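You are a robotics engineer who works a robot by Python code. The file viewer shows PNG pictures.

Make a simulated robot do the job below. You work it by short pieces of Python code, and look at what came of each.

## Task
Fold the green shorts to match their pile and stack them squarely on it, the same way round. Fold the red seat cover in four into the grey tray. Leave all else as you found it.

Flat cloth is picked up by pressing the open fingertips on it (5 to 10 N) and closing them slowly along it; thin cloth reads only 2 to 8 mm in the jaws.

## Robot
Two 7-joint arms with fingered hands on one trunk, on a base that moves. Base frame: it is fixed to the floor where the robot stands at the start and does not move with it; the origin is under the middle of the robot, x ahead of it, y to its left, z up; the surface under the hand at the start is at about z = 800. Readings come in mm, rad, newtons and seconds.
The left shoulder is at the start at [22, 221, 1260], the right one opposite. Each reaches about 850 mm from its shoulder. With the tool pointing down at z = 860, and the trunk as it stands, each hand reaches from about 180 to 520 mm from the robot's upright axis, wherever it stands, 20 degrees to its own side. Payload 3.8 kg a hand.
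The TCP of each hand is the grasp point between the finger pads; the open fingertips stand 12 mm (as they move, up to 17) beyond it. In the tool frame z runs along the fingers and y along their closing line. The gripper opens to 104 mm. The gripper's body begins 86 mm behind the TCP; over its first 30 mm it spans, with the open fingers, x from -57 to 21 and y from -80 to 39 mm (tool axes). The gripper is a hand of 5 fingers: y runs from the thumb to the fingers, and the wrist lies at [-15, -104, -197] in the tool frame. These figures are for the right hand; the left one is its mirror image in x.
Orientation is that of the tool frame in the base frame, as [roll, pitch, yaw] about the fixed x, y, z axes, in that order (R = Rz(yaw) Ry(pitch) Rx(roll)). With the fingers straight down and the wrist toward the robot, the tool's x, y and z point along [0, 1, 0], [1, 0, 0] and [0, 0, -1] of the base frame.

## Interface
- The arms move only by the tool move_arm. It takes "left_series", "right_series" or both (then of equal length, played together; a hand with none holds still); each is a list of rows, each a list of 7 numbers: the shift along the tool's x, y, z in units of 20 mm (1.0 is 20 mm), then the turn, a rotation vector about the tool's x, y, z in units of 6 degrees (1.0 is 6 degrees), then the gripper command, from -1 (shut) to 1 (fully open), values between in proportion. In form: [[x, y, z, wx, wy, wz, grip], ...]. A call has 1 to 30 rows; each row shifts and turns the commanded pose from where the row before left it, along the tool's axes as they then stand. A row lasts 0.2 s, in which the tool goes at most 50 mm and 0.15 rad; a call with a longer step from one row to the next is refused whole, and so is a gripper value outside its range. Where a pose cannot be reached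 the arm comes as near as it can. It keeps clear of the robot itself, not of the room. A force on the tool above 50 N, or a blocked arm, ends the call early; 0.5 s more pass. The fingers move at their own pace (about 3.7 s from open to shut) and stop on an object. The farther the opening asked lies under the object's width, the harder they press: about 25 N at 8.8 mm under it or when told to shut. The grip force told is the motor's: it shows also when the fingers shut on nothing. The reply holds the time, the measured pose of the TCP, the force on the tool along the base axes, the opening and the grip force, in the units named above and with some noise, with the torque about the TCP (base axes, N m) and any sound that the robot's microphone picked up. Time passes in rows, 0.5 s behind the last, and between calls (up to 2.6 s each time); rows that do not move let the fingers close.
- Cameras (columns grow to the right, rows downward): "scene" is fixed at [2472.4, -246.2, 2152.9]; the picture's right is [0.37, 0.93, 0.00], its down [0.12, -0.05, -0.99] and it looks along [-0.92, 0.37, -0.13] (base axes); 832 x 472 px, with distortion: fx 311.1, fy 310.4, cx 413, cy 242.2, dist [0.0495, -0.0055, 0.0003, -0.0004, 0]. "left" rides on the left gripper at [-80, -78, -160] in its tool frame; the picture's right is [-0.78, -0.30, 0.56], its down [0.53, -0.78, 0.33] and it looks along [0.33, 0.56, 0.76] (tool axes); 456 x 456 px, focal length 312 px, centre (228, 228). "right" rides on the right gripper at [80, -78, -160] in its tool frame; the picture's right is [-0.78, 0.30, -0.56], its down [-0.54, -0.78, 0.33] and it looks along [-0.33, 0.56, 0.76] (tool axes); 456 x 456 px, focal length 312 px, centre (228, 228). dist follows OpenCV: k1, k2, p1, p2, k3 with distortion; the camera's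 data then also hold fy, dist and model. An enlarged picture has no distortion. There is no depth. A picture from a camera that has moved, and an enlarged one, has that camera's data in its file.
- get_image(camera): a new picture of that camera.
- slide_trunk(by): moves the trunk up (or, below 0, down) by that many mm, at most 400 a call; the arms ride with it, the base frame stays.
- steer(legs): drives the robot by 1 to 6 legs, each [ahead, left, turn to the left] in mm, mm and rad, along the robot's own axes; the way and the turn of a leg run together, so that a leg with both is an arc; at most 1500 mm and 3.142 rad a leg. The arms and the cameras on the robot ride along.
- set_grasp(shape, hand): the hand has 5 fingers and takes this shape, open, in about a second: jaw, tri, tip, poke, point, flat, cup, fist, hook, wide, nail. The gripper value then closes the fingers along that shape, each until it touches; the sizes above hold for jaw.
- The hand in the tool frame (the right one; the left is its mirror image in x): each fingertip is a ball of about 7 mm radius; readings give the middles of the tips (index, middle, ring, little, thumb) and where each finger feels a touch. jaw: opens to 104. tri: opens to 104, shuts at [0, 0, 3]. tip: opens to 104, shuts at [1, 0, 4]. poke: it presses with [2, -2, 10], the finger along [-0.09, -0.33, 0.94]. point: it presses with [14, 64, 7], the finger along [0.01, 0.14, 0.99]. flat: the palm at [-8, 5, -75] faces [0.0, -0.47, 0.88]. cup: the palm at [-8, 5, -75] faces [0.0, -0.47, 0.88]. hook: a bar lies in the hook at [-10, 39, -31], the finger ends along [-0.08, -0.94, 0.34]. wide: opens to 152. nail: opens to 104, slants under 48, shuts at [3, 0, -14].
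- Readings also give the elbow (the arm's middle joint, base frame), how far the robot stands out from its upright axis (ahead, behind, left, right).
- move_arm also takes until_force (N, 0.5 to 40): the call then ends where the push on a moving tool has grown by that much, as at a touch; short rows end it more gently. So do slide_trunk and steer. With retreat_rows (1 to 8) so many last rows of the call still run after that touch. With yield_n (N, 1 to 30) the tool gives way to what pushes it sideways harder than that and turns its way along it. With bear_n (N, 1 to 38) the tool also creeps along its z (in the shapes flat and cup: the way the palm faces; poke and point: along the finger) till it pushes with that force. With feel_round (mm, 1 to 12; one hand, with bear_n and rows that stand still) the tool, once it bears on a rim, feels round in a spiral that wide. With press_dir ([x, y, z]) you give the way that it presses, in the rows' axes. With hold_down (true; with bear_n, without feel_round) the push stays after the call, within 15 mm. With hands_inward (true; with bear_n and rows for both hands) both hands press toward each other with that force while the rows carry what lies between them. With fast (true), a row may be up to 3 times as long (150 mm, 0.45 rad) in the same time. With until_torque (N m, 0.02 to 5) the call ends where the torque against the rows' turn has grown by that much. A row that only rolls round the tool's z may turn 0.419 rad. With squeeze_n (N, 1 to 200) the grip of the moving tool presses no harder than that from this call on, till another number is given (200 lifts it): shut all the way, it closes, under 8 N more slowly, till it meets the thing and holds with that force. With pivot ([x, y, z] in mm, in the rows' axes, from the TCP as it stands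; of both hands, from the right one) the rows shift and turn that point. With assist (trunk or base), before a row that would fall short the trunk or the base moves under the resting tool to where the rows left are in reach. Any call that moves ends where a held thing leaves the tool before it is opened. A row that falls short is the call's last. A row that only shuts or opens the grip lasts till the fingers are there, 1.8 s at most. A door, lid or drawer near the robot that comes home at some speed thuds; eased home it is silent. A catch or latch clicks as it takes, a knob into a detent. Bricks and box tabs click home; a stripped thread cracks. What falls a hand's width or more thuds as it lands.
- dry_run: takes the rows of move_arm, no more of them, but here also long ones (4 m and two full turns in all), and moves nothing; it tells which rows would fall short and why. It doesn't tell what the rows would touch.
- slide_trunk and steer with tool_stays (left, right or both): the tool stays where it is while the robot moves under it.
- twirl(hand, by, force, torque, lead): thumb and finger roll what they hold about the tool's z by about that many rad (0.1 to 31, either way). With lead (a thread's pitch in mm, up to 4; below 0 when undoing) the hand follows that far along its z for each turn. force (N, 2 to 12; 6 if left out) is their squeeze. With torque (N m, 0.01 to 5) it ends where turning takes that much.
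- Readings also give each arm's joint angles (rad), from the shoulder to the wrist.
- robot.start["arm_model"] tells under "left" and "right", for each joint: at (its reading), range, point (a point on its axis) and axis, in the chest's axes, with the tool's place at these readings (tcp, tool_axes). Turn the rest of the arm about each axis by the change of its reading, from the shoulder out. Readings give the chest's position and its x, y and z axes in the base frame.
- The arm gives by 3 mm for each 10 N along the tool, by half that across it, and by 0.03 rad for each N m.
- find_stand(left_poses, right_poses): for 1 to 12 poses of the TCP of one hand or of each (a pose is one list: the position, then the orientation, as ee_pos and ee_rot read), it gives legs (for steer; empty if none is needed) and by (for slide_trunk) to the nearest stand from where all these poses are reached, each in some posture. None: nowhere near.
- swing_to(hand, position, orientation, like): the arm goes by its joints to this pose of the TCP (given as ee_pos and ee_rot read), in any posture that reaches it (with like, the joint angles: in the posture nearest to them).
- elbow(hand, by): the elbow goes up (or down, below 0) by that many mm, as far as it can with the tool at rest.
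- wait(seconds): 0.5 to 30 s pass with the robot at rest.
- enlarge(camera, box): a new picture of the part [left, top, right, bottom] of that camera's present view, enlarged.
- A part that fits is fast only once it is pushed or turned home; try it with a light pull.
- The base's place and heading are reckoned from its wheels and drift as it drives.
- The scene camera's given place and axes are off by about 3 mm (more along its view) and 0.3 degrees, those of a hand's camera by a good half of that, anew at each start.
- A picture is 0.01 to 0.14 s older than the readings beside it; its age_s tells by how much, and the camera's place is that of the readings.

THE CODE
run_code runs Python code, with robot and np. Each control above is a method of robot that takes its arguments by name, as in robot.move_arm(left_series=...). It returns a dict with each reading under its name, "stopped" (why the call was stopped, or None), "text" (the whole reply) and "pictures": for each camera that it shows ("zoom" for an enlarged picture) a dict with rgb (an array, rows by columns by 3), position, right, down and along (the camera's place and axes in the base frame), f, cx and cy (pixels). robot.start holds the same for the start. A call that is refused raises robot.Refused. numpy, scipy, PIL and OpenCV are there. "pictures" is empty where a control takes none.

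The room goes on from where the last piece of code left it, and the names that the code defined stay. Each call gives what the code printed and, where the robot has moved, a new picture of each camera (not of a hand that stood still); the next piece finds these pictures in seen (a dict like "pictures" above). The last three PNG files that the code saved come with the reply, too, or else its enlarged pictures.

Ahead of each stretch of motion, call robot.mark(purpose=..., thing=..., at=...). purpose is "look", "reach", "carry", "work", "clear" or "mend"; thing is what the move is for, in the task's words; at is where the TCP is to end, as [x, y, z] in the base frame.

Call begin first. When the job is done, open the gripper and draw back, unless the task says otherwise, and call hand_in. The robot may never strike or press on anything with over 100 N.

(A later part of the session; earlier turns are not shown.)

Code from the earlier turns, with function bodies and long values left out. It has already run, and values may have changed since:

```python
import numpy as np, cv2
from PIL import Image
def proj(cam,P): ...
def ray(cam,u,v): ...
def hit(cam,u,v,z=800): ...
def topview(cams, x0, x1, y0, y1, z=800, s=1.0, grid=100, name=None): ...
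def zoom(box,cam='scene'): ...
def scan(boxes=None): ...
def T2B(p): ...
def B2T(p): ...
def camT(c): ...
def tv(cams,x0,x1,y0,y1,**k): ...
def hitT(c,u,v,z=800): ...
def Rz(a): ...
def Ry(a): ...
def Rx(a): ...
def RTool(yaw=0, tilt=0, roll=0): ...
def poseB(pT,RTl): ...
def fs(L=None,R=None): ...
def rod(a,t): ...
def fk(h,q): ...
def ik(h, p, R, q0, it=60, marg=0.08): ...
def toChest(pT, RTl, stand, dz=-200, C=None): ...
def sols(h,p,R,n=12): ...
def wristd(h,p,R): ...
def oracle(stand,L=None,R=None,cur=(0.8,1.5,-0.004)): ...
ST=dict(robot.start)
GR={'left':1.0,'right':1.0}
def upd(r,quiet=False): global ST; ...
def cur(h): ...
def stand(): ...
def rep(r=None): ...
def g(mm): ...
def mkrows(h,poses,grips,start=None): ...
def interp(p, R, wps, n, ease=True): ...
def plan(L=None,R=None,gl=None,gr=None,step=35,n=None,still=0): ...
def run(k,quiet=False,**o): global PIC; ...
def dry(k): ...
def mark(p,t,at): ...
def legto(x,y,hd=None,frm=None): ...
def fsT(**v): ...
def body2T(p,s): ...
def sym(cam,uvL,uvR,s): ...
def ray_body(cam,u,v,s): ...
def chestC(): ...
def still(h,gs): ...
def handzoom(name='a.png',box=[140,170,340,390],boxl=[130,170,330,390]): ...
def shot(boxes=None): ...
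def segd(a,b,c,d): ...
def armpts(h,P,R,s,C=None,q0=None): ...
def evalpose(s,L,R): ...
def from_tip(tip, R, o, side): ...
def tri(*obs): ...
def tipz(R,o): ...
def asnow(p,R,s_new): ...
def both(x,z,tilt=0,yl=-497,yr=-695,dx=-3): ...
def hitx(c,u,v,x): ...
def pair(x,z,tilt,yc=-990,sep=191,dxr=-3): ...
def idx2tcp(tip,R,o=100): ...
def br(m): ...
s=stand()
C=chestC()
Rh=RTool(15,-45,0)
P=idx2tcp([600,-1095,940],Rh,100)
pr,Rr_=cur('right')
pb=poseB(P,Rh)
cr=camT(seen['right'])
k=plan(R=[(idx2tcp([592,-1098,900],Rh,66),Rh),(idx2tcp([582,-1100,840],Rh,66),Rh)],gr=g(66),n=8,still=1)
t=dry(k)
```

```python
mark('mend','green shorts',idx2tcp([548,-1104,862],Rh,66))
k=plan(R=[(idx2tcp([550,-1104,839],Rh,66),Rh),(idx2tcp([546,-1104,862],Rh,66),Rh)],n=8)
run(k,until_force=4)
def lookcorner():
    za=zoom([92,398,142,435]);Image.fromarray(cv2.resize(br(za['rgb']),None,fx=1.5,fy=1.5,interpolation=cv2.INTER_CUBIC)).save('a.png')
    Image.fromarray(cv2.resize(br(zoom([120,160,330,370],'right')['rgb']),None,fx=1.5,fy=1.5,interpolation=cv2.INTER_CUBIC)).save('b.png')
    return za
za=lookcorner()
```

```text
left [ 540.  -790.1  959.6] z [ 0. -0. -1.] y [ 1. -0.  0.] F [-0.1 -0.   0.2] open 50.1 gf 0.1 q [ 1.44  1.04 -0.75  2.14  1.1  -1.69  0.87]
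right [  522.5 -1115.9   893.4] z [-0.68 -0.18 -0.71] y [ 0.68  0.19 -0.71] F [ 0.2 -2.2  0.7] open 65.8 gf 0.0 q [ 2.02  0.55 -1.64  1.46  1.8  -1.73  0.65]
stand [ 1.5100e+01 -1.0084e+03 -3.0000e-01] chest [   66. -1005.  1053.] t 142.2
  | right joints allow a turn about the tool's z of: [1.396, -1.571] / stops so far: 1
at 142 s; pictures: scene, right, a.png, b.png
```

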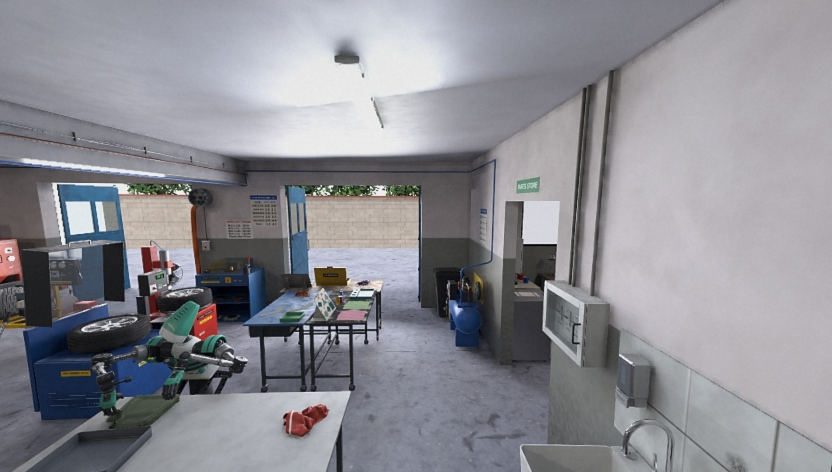

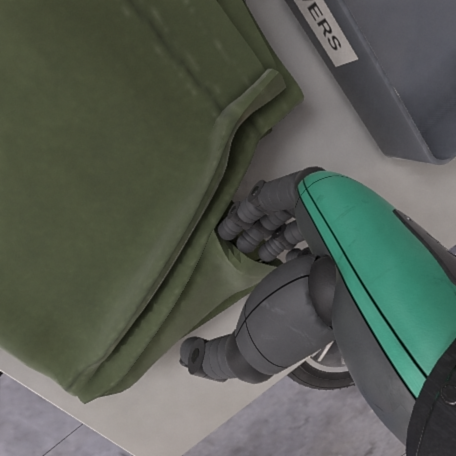

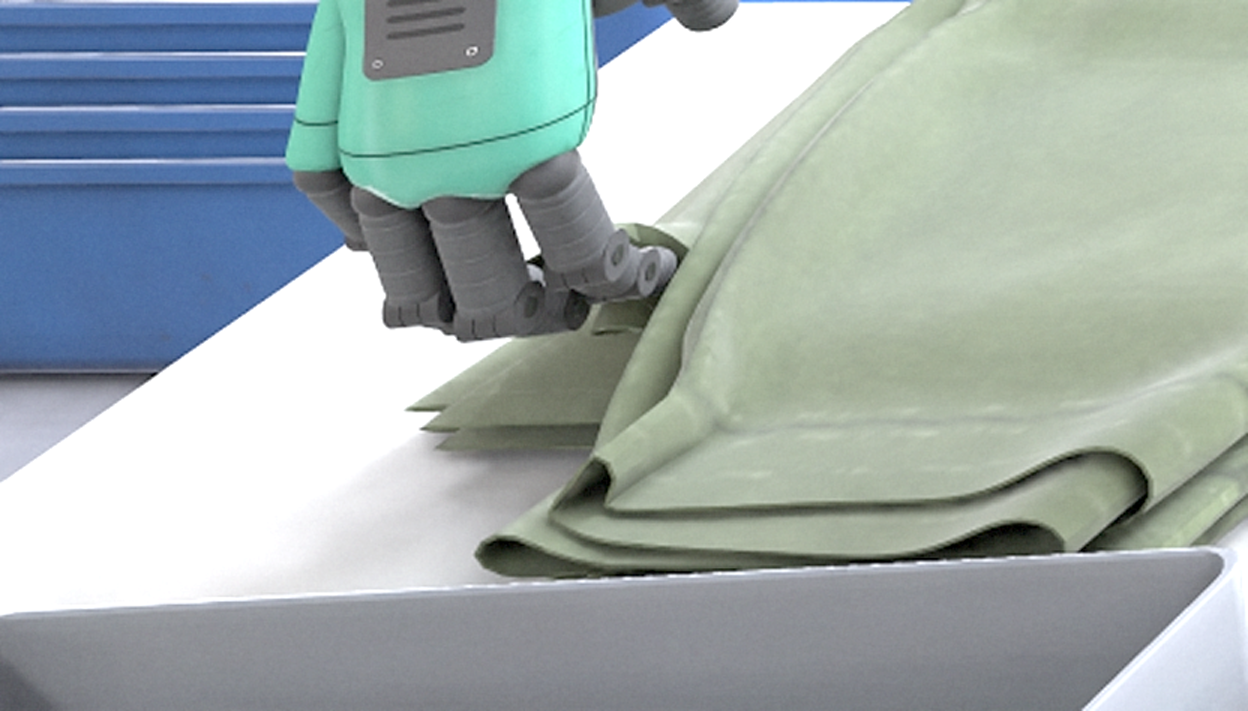

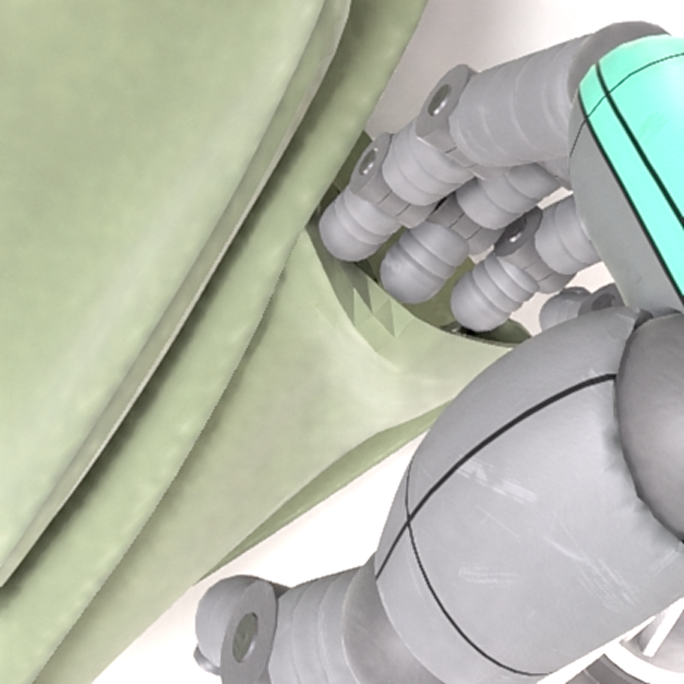

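```python
zq=zoom([112,408,128,421]);Image.fromarray(cv2.resize(br(zq['rgb']),None,fx=1.3,fy=1.3,interpolation=cv2.INTER_CUBIC)).save('c.png')
mark('mend','green shorts',idx2tcp([590,-1100,842],Rh,66))
k=plan(R=[(idx2tcp([552,-1104,850],Rh,66),Rh),(idx2tcp([565,-1103,841],Rh,66),Rh),(idx2tcp([592,-1100,840],Rh,66),Rh)],n=8)
run(k)
za=lookcorner()
```

```text
left [ 540.  -790.1  959.8] z [ 0. -0. -1.] y [ 1. -0.  0.] F [-0.1 -0.5  0.1] open 50.1 gf 0.0 q [ 1.44  1.04 -0.74  2.14  1.1  -1.69  0.87]
right [  568.7 -1112.7   871.5] z [-0.69 -0.18 -0.7 ] y [ 0.68  0.18 -0.71] F [ 0.  -2.5  0.9] open 65.8 gf 0.1 q [ 1.99  0.42 -1.67  1.19  1.78 -1.7   0.52]
stand [ 1.5200e+01 -1.0084e+03 -3.0000e-01] chest [   66. -1005.  1053.] t 144.2
  | right joints allow a turn about the tool's z of: [1.396, -1.222] / stops so far: 1
at 144 s; pictures: scene, right, c.png, a.png, b.png
```

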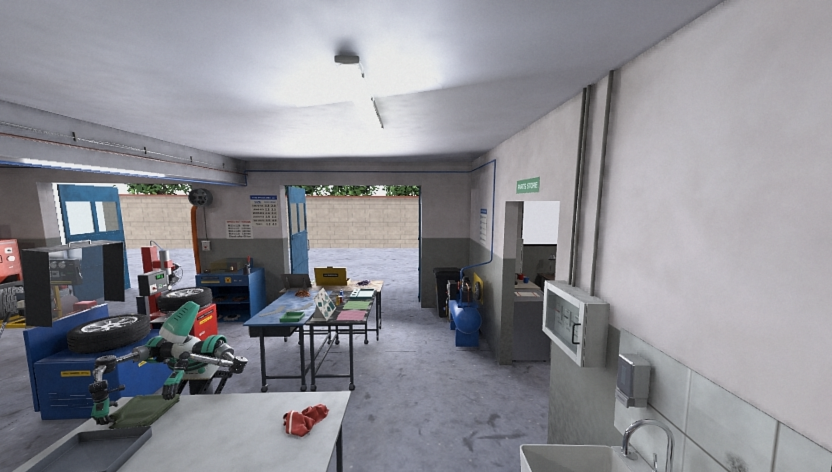

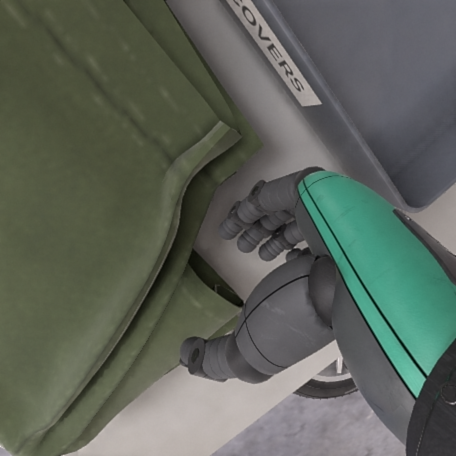

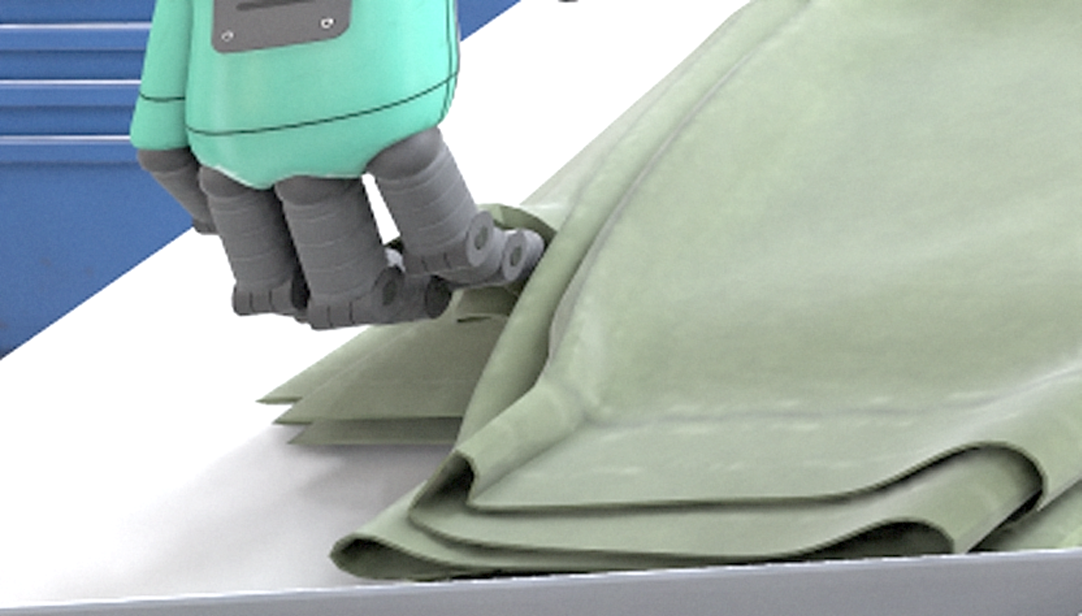

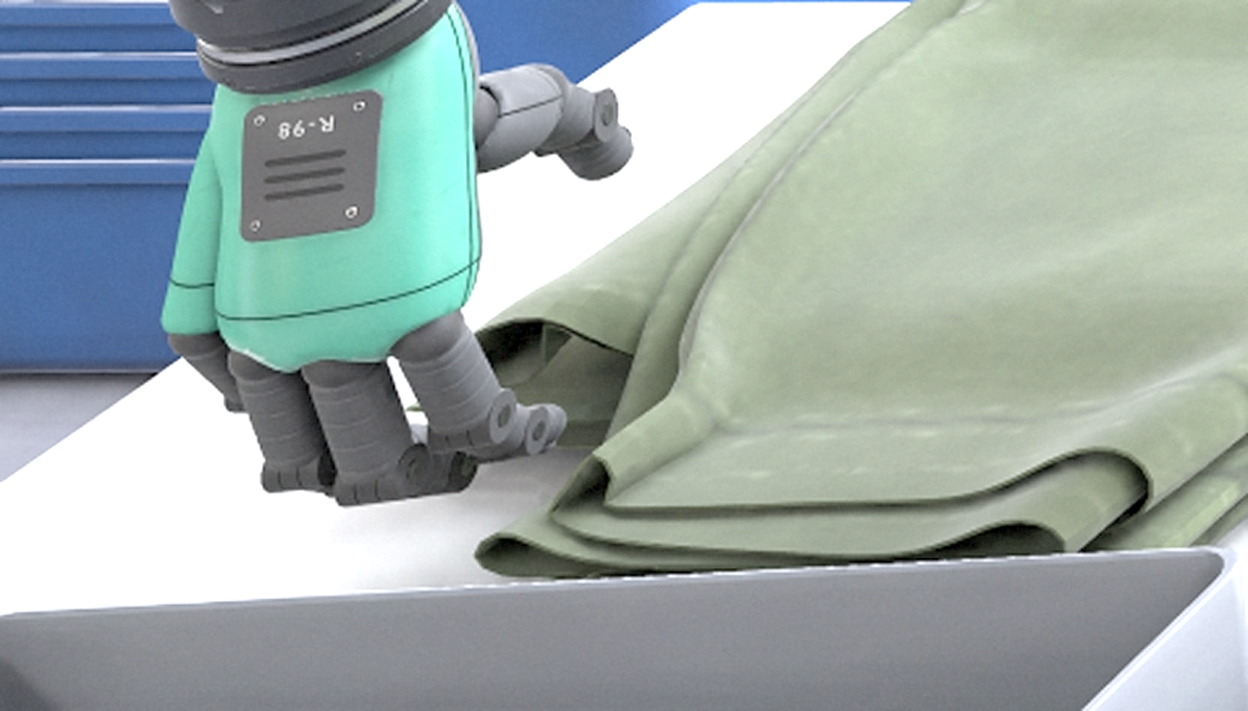

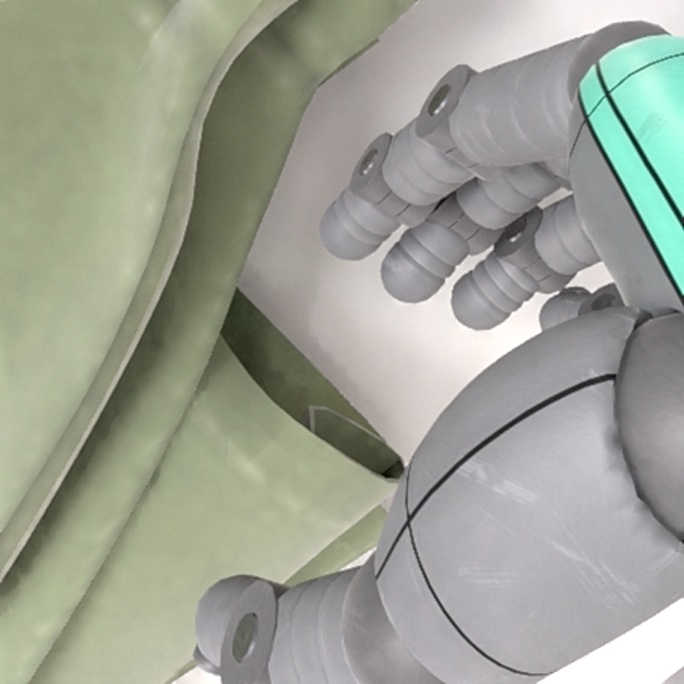

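```python
Rp_=RTool(10,-22,0)
mark('mend','green shorts',idx2tcp([556,-1120,842],Rp_,66))
k=plan(R=[(idx2tcp([590,-1100,880],Rh,66),Rh),(idx2tcp([538,-1112,880],Rp_,66),Rp_),(idx2tcp([534,-1113,858],Rp_,66),Rp_)],n=9)
t=dry(k)
if 'every row' in t:
    run(k,quiet=True)
    run(plan(R=[(idx2tcp([536,-1113,836],Rp_,66),Rp_)],n=5),until_force=2)
    p,R=cur('right')
    run(plan(R=[(p+[14,-5,0],R),(p+[18,-5,15],R),(p+[30,10,50],R)],n=7),quiet=True)
    za=lookcorner()
```

```text
dry: every row is in reach
right fingertips at the last pose, as now bent (base frame): [[80.0, -1232.0, 858.0], [76.0, -1248.0, 858.0], [75.0, -1265.0, 861.0], [76.0, -1280.0, 873.0], [5.0, -1222.0, 889.0]]
STOPPED: stopped in row 5 (right hand): the force on the tool changed by as much as was asked; the commanded pose now lies on the row's line, as far along as the tool got
left [ 539.9 -790.1  959.6] z [ 0. -0. -1.] y [ 1. -0.  0.] F [-0.2 -0.4  0.1] open 50.1 gf 0.0 q [ 1.44  1.04 -0.74  2.14  1.1  -1.69  0.87]
right [  502.1 -1124.9   863. ] z [-0.37 -0.07 -0.93] y [ 0.91  0.16 -0.37] F [-0.1 -1.1  2. ] open 65.5 gf 0.1 q [ 2.04  0.85 -1.66  1.99  1.49 -1.42  0.97]
stand [ 1.5200e+01 -1.0084e+03 -3.0000e-01] chest [   66. -1005.  1052.] t 148.1
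  | right joints allow a turn about the tool's z of: [2.269, -2.443] / stops so far: 1 / stopped in row 5 (right hand): the force on the tool changed by as much as was asked; the commanded pose now lies on the row's line, as far along as the tool got
at 150 s; pictures: scene, right, a.png, b.png
```

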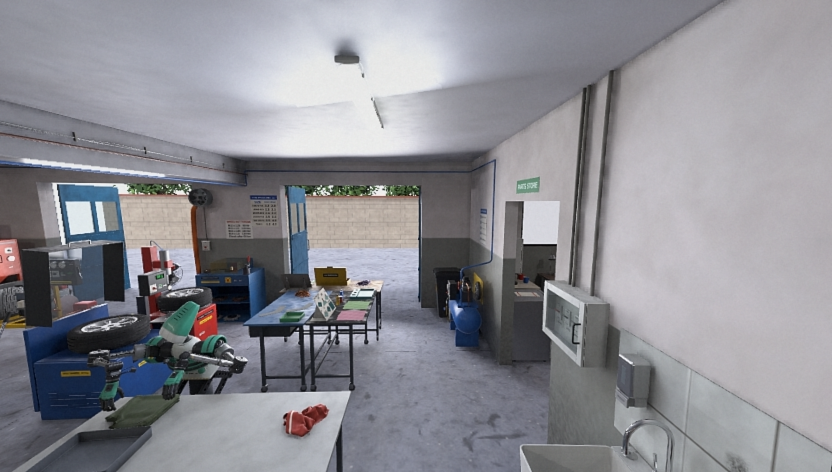

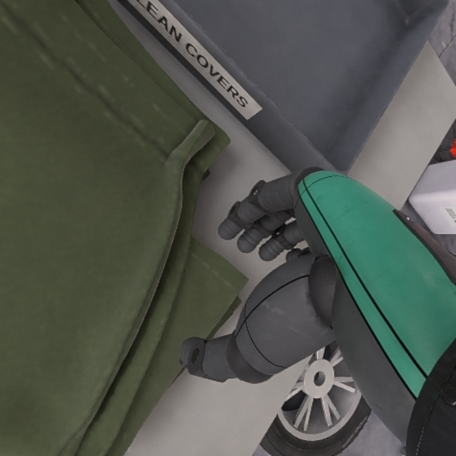

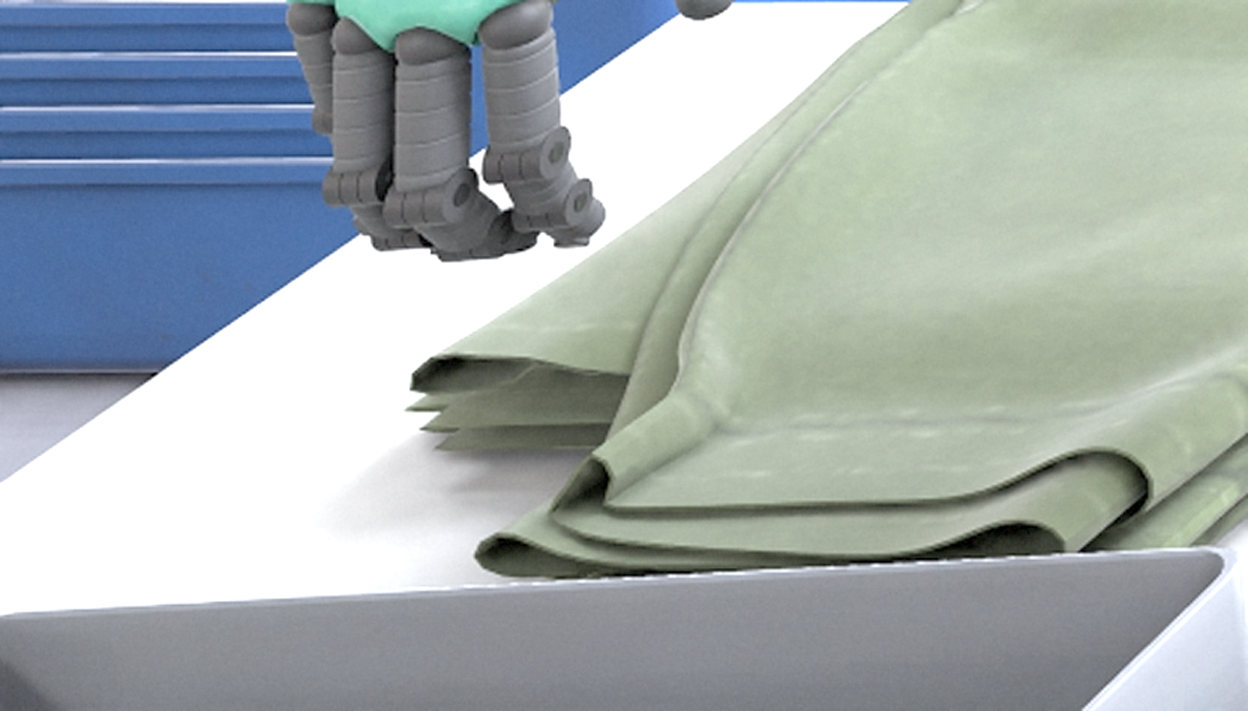

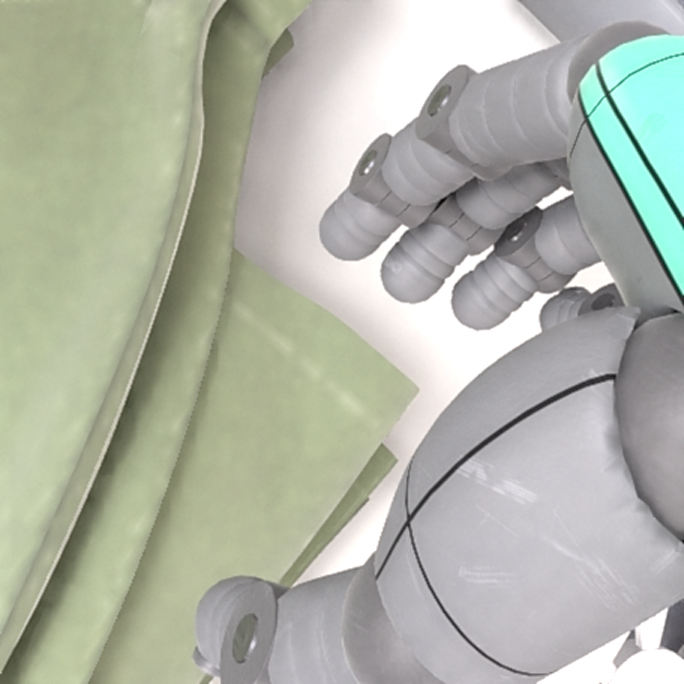

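```python
cr=camT(seen['right'])
c1=hit(cr,204,124,862);c2=hit(cr,166,165,845);print(c1.round(),c2.round())
Rp_=RTool(0,-15,0); xw=(c1[0]+c2[0])/2+4; yw=c2[1]
mark('mend','green shorts',idx2tcp([xw,yw-2,850],Rp_,66))
k=plan(R=[(idx2tcp([xw-10,yw,892],Rp_,66),Rp_),(idx2tcp([xw,yw+55,878],Rp_,66),Rp_),(idx2tcp([xw,yw+50,858],Rp_,66),Rp_),(idx2tcp([xw,yw+4,857],Rp_,66),Rp_)],n=13)
t=dry(k)
if 'every row' in t:
    run(k,quiet=True)
    run(plan(R=[(idx2tcp([xw,yw,836],Rp_,66),Rp_)],n=5),until_force=4)
    p,R=cur('right')
    mark('clear','green shorts',p+[-30,40,110])
    run(plan(R=[(p+[0,0,25],R),(p+[-30,40,110],RTool(0,0,0))],n=6),quiet=True)
    zb2=zoom([90,375,200,445]);Image.fromarray(cv2.resize(zb2['rgb'],None,fx=1.5,fy=1.5,interpolation=cv2.INTER_CUBIC)).save('b.png')
```

```text
[  624. -1041.   862.] [  584. -1042.   845.]
dry: every row is in reach
right fingertips at the last pose, as now bent (base frame): [[175.0, -1190.0, 857.0], [169.0, -1205.0, 857.0], [165.0, -1221.0, 861.0], [162.0, -1236.0, 873.0], [101.0, -1166.0, 879.0]]
STOPPED: stopped in row 5 (right hand): the force on the tool changed by as much as was asked; the commanded pose now lies on the row's line, as far along as the tool got
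left [ 539.7 -789.9  959.9] z [ 0. -0. -1.] y [ 1. -0.  0.] F [-0.1 -0.3  0. ] open 50.1 gf 0.0 q [ 1.44  1.04 -0.75  2.14  1.1  -1.69  0.87]
right [  569.7 -1047.2   856.8] z [-0.26 -0.   -0.97] y [ 0.97  0.   -0.26] F [-0.5 -0.7  2.6] open 65.8 gf 0.1 q [ 2.03  0.55 -1.7   1.73  1.36 -1.38  1.21]
stand [ 1.5200e+01 -1.0084e+03 -3.0000e-01] chest [   66. -1005.  1053.] t 154.6
  | right joints allow a turn about the tool's z of: [1.92, -2.443] / stops so far: 1 / stopped in row 5 (right hand): the force on the tool changed by as much as was asked; the commanded pose now lies on the row's line, as far along as the tool got
at 156 s; pictures: scene, right, b.png
```

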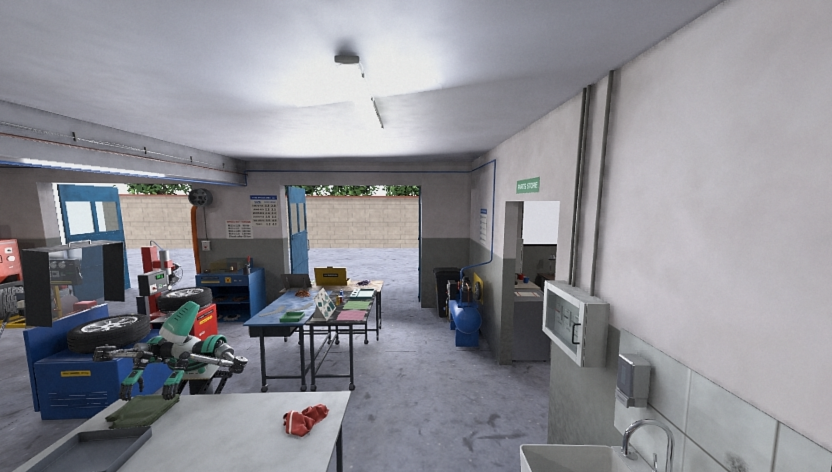

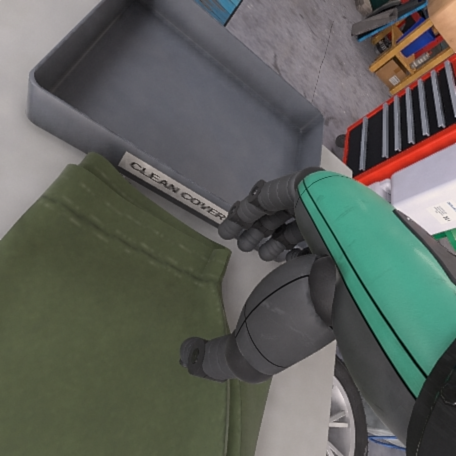

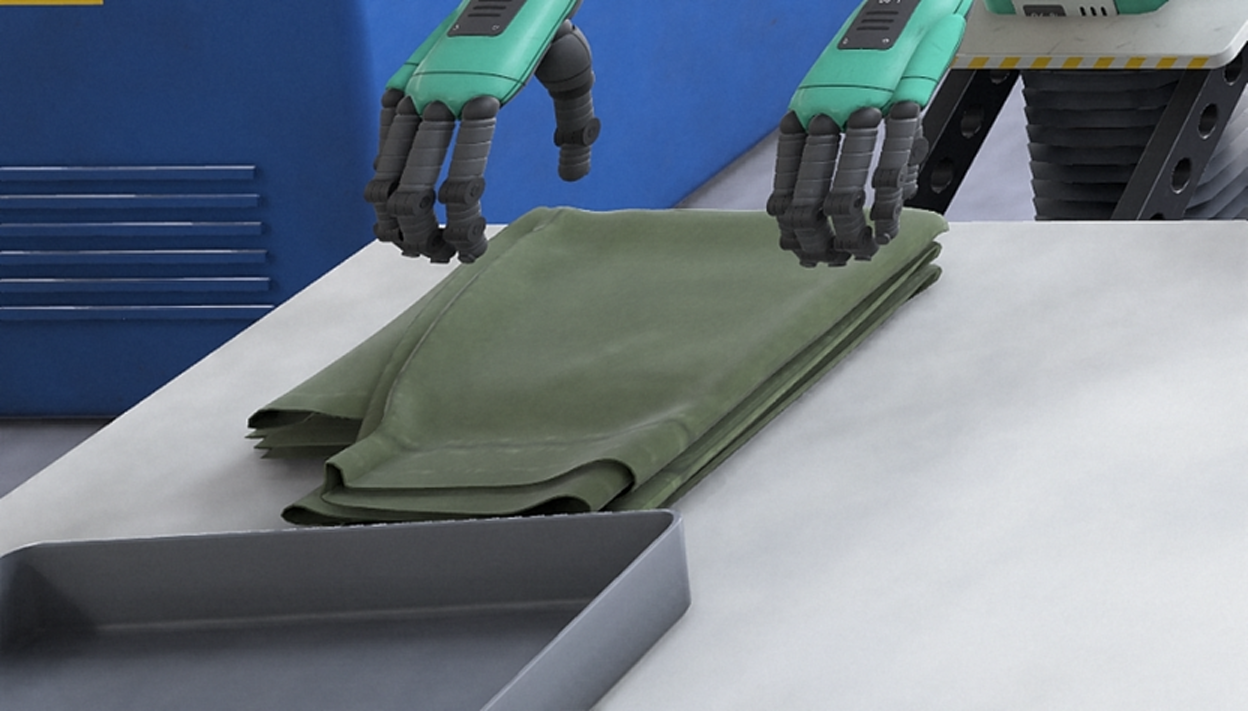

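```python
SN=(20,30,0)
Lp=asnow([480,190,985],RTool(0),SN);Rp=asnow([520,-140,985],RTool(0),SN)
k=plan(L=[Lp],R=[Rp],gl=g(60),gr=g(60),n=6)
t=dry(k)
if 'every row' in t:
    mark('reach','red seat cover',[520,-140,985]);run(k,quiet=True)
    r=upd(robot.steer(legs=[legto(*SN)]))
    zl=zoom([228,130,456,456],'left');zr_=zoom([0,130,228,456],'right')
    Image.fromarray(cv2.resize(np.hstack([zl['rgb'],zr_['rgb']]),None,fx=1.6,fy=1.6,interpolation=cv2.INTER_CUBIC)).save('b.png')
    zs=zoom([275,395,340,445]);Image.fromarray(cv2.resize(zs['rgb'],None,fx=1.5,fy=1.5,interpolation=cv2.INTER_CUBIC)).save('a.png')
```

```text
dry: every row is in reach
left fingertips at the last pose, as now bent (base frame): [[150.0, -985.0, 981.0], [157.0, -970.0, 981.0], [163.0, -954.0, 985.0], [171.0, -941.0, 997.0], [92.0, -955.0, 982.0]]
right fingertips at the last pose, as now bent (base frame): [[75.0, -1298.0, 981.0], [69.0, -1314.0, 981.0], [63.0, -1329.0, 985.0], [58.0, -1343.0, 997.0], [-2.0, -1273.0, 982.0]]
left [477.  222.1 984.7] z [ 0. -0. -1.] y [ 1.   -0.02  0.  ] F [-0.3 -0.4  0.1] open 59.4 gf 0.0 q [ 1.65  0.97 -0.87  2.32  1.22 -1.82  1.13]
right [ 513.4 -108.9  984.4] z [-0. -0. -1.] y [ 1.   -0.02 -0.  ] F [ 0.1 -0.2 -0.3] open 59.9 gf 0.0 q [ 2.27  1.1  -1.57  2.19  1.37 -1.48  1.11]
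stand [18.9 71.  -0.5] chest [  66.   71. 1053.] t 164.0
  | stops so far: 1
at 164 s; pictures: scene, right, left, b.png, a.png
```

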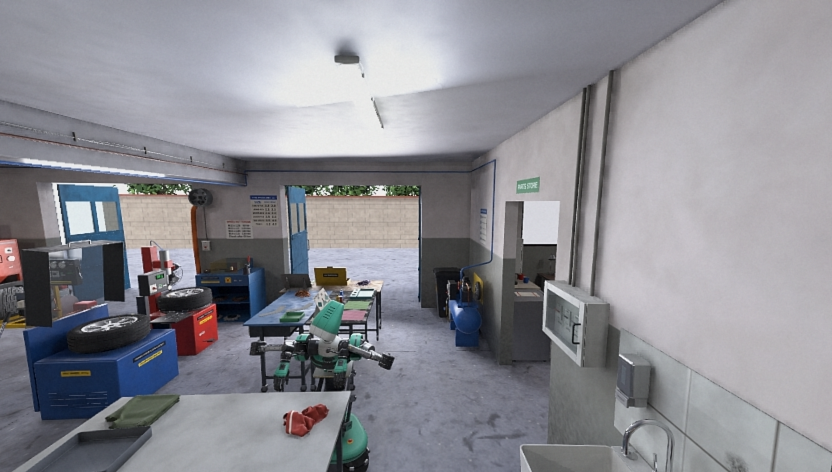

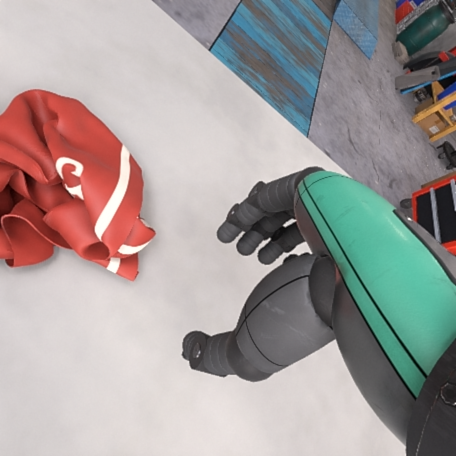

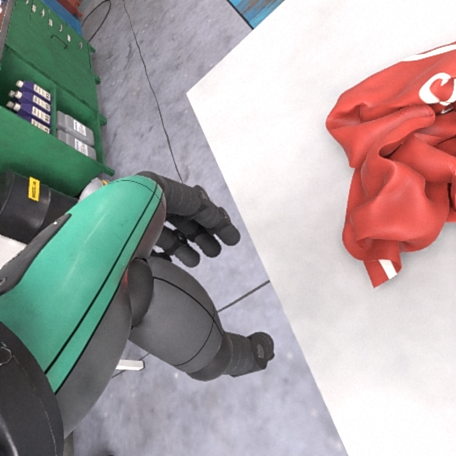

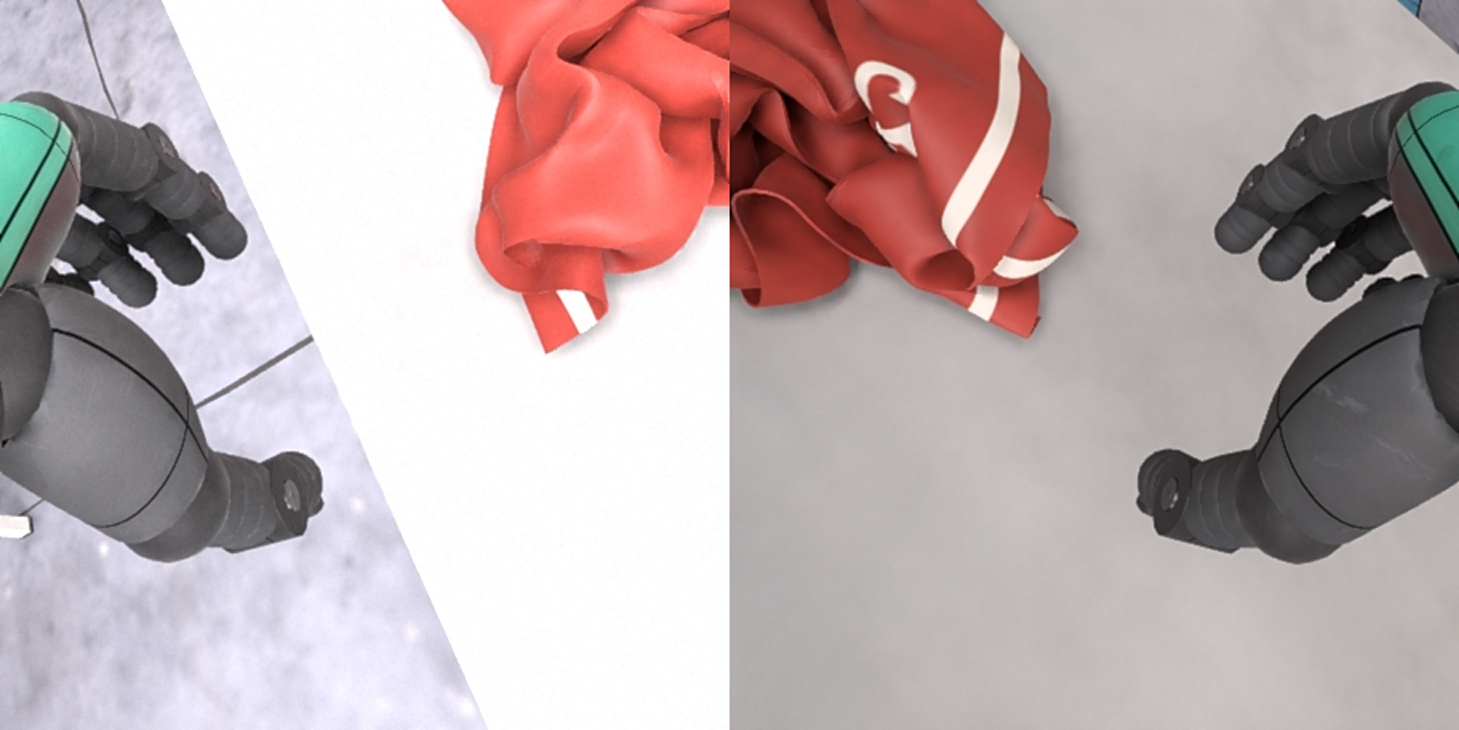

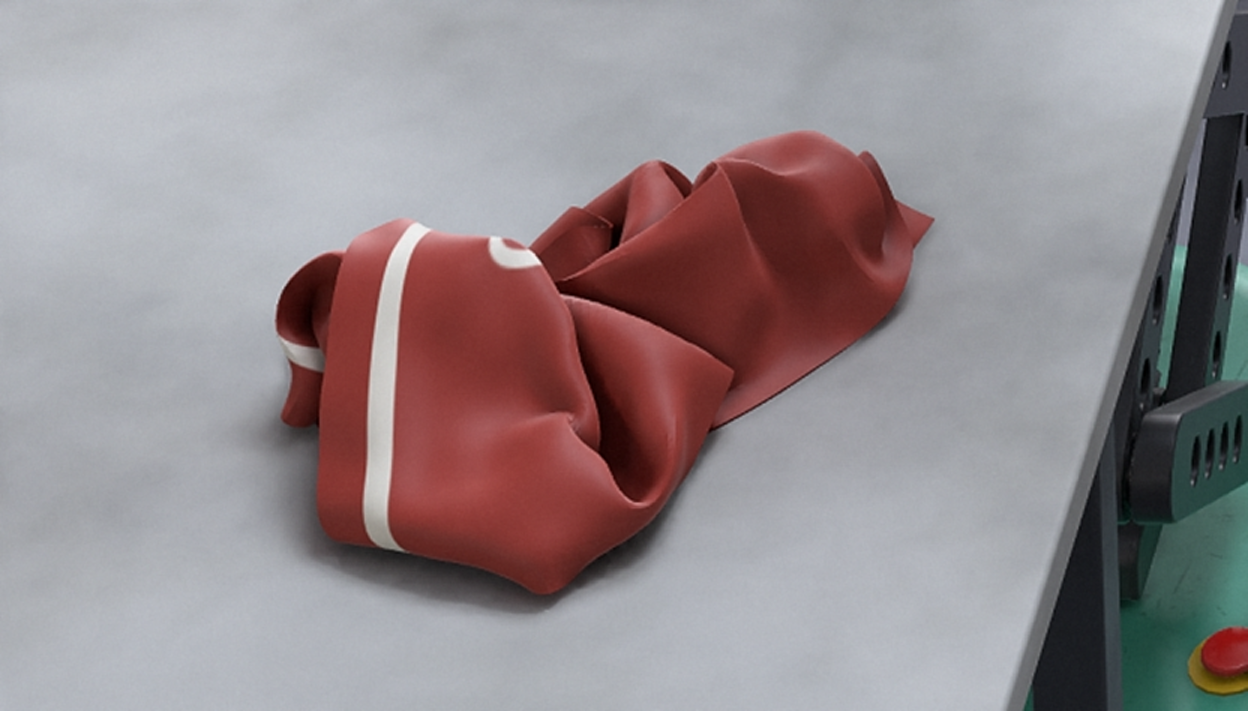

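```python
z1=zoom([0,150,170,300],'right');z2=zoom([330,150,456,300],'left')
Image.fromarray(cv2.resize(z1['rgb'],None,fx=2,fy=2,interpolation=cv2.INTER_CUBIC)).save('b.png')
a=tv(seen['left'],440,740,-140,220,z=803,s=2,grid=20);b=tv(seen['right'],440,740,-140,220,z=803,s=2,grid=20)
Image.fromarray(np.hstack([a,b])).save('a.png')
print('A',tri((seen['left'],374,289),(zs,935/1.5,218/1.5)),hitT(seen['left'],374,289,803).round(),hitT(zs,935/1.5,218/1.5,803).round())
print('B',hitT(seen['right'],134,281,803).round(),hitT(seen['right'],138,272,803).round(),hitT(zs,285/1.5,425/1.5,803).round())
Image.fromarray(cv2.resize(z2['rgb'],None,fx=2,fy=2,interpolation=cv2.INTER_CUBIC)).save('c.png')
```

```text
A (array([485.2, 160.1, 801.7]), [5.6, 5.6]) [483. 165. 803.] [489. 155. 803.]
B [552. -95. 803.] [563. -95. 803.] [622. -85. 803.]
at 164 s; pictures: b.png, a.png, c.png
```

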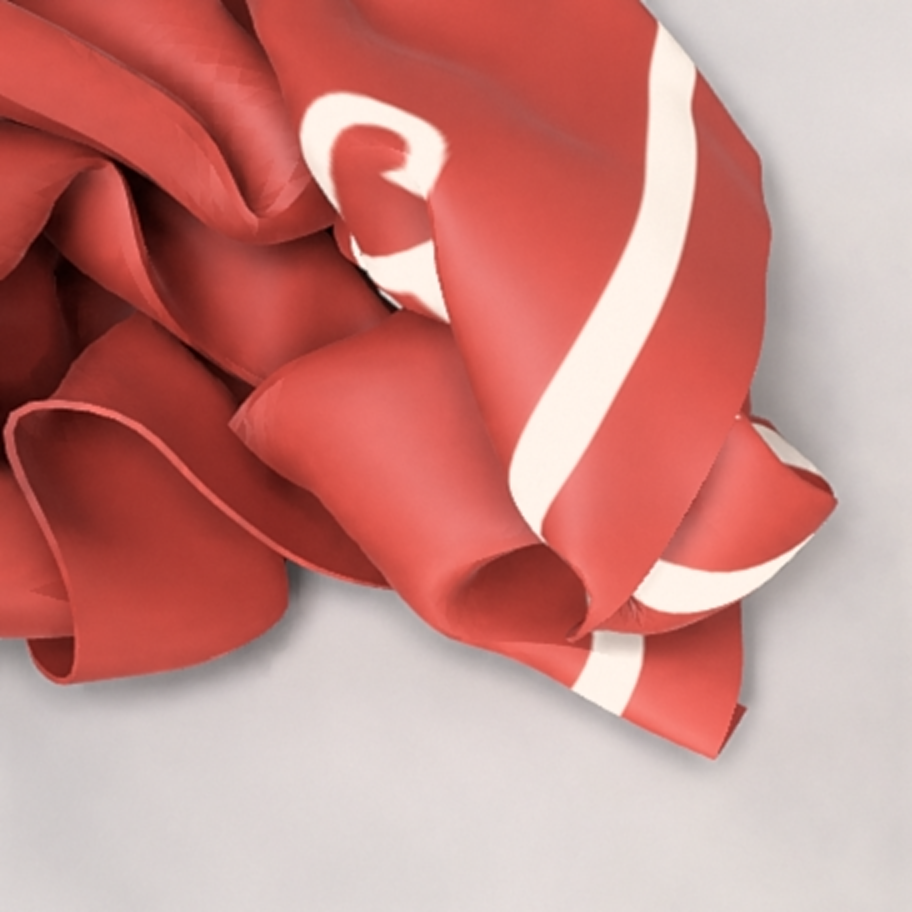

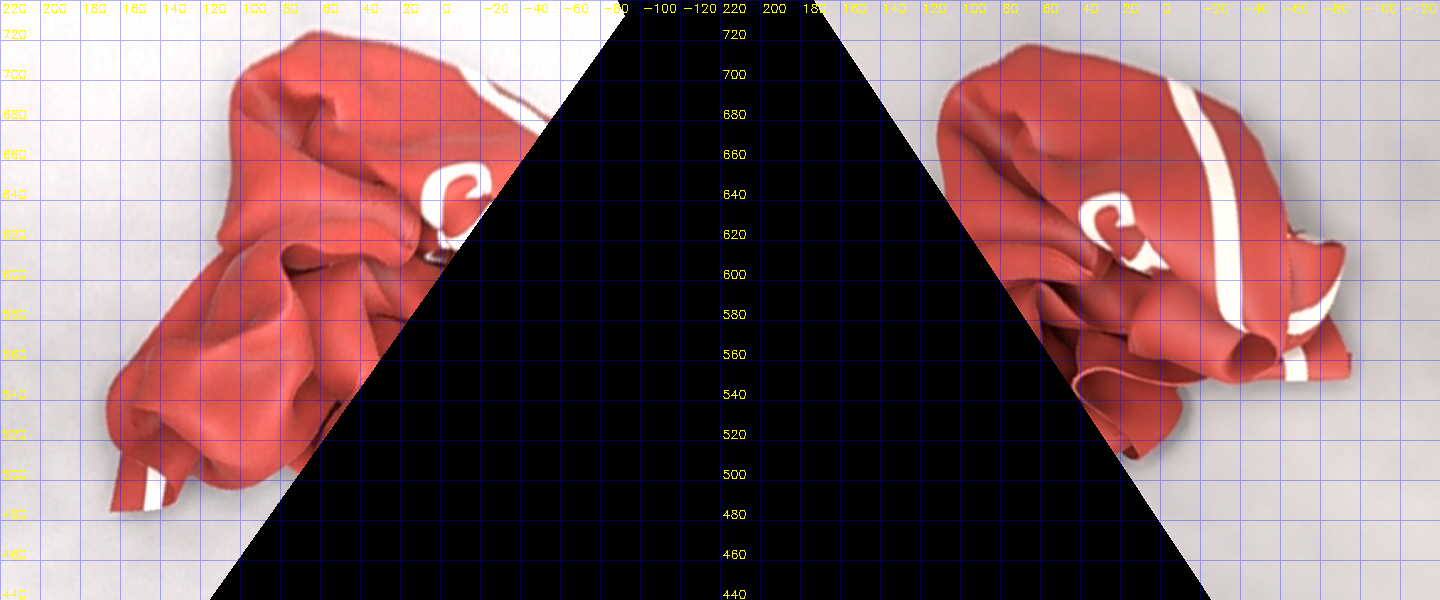

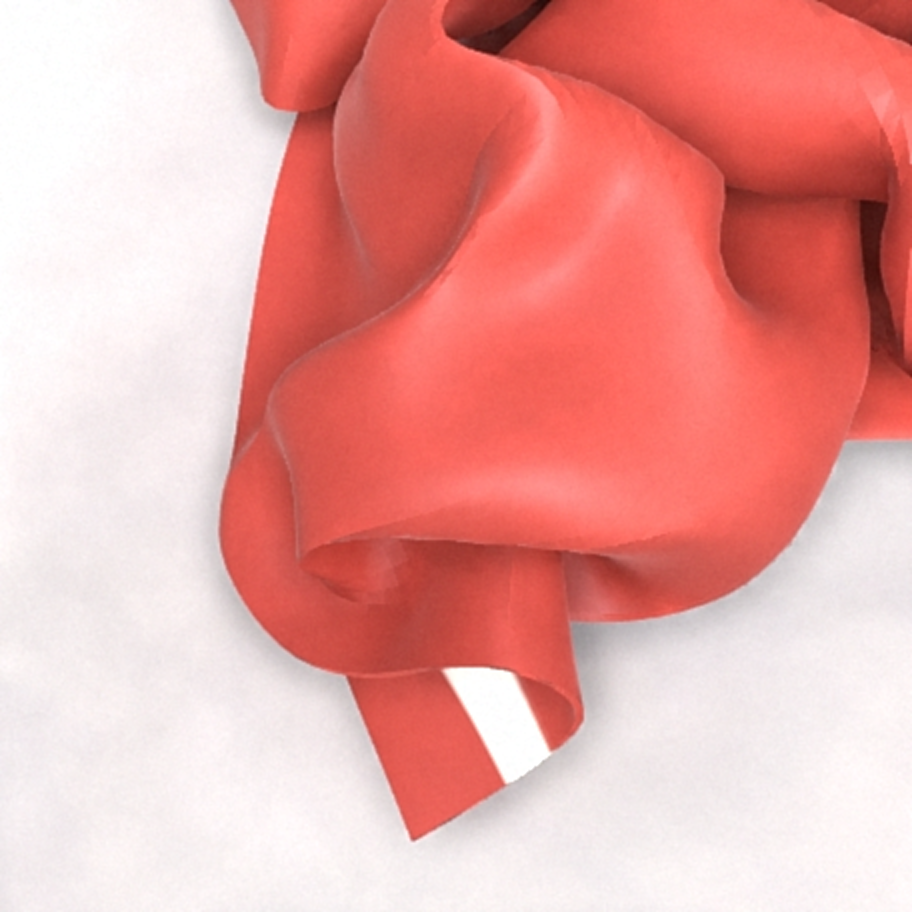

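```python
mark('reach','red seat cover',[490,140,880])
upd(robot.set_grasp(shape='tip',hand='left'),True);upd(robot.set_grasp(shape='tip',hand='right'),True)
GR['left']=GR['right']=1.0
print(ST['left_fingertips'],ST['right_fingertips'],ST['left_opening'])
RLa=RTool(-80,0,18);RRb=RTool(75,0,-18);print(RLa[:,2],RRb[:,2])
k=plan(L=[([480,146,880],RLa)],R=[([545,-75,880],RRb)],gl=g(40),gr=g(36),step=40)
print(len(k['left_series']));dry(k)
evalpose(stand(),([492,143,812],RLa),([560,-72,812],RRb))
```

```text
[[0.3, 56.8, 2.0], [9.7, -3.5, -46.6], [25.4, -8.4, -54.6], [37.6, -7.7, -60.9], [0.5, -60.0, 1.6]] [[-0.7, 56.9, 2.1], [-9.2, -4.1, -42.3], [-25.2, -7.4, -49.8], [-36.7, -9.5, -55.8], [-0.3, -58.5, 2.1]] 102.5
[ 0.30432233  0.05366024 -0.95105652] [ 0.2984875  -0.07997948 -0.95105652]
14
dry: every row is in reach
left fingertips at the last pose, as now bent (base frame): [[489.0, -100.0, 877.0], [495.0, -39.0, 927.0], [508.0, -38.0, 940.0], [517.0, -40.0, 949.0], [513.0, 14.0, 878.0]]
right fingertips at the last pose, as now bent (base frame): [[513.0, -227.0, 878.0], [471.0, -273.0, 925.0], [479.0, -284.0, 936.0], [487.0, -290.0, 947.0], [443.0, -321.0, 878.0]]
[19. 71. -1.] err 0.0 0.001 gap 225 qL [ 1.31  1.   -1.13  2.23  1.23 -1.02 -0.33] qR [ 1.94  1.09 -1.79  1.99  1.58 -0.72 -0.53] elb [269. 523. 962.] [ 262. -396. 1051.]
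at 166 s; pictures: scene, right, left
```

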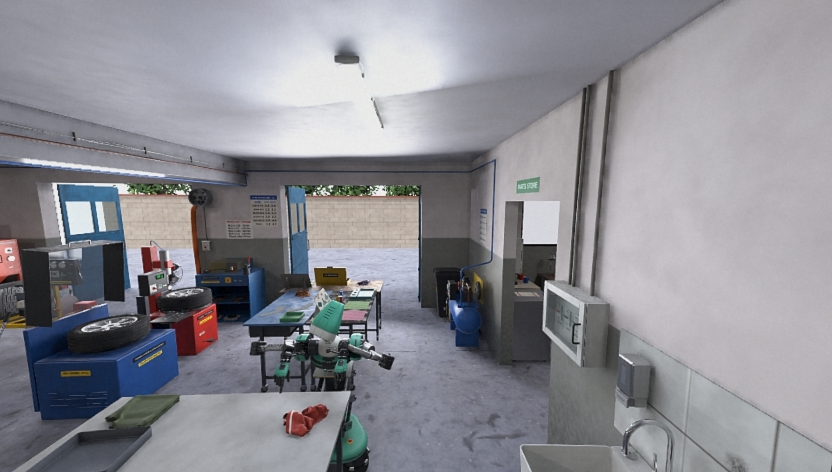

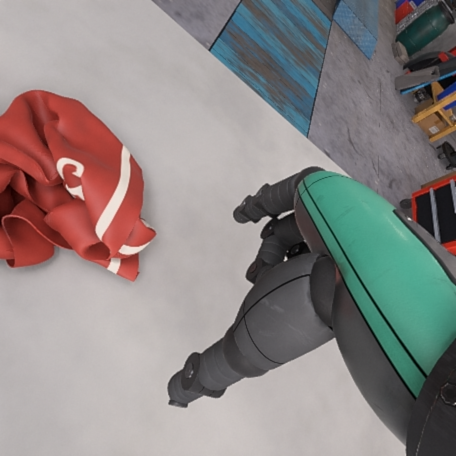

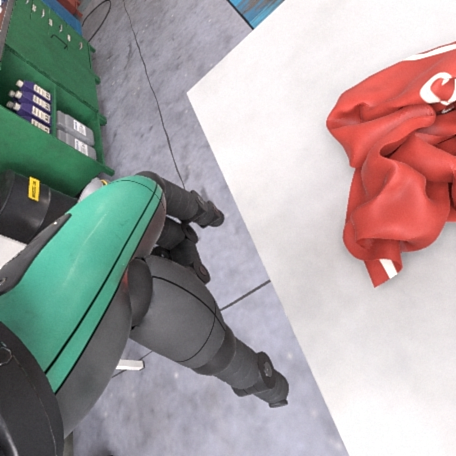

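```python
run(k)
def marktips(h,pic,pts=()):
    im=pic['rgb'].copy();c=camT(pic)
    for P in pts:
        uv,_=proj(c,P);cv2.circle(im,tuple(np.round(uv).astype(int)),3,(0,0,255),-1)
    return im
zl=zoom([150,150,400,400],'left');zr_=zoom([60,150,310,400],'right')
Image.fromarray(cv2.resize(np.hstack([marktips('left',zl,[(484,165,803),(493,160,803),(490,115,803)]),marktips('right',zr_,[(552,-95,803),(560,-92,803),(560,-48,803)])]),None,fx=1.6,fy=1.6,interpolation=cv2.INTER_CUBIC)).save('b.png')
a=tv(zl,440,600,60,220,z=803,s=4,grid=10);b=tv(zr_,500,660,-150,10,z=803,s=4,grid=10)
Image.fromarray(np.hstack([a,b])).save('a.png')
```

```text
left [479.8 145.1 879.9] z [ 0.31  0.05 -0.95] y [ 0.17 -0.99  0.  ] F [-0.2 -0.2 -0.2] open 41.2 gf 0.1 q [ 1.38  1.   -0.98  2.28  1.36 -1.17 -0.29]
right [545.2 -75.1 880.2] z [ 0.3  -0.08 -0.95] y [0.26 0.97 0.  ] F [-0.1  0.2 -0.1] open 35.3 gf 0.1 q [ 1.99  1.14 -1.65  2.06  1.66 -0.88 -0.51]
stand [18.9 70.9 -0.5] chest [  66.   72. 1053.] t 169.3
  | left joints allow a turn about the tool's z of: [3.142, -0.873] / right joints allow a turn about the tool's z of: [2.967, -2.793] / stops so far: 1
at 169 s; pictures: scene, right, left, b.png, a.png
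```

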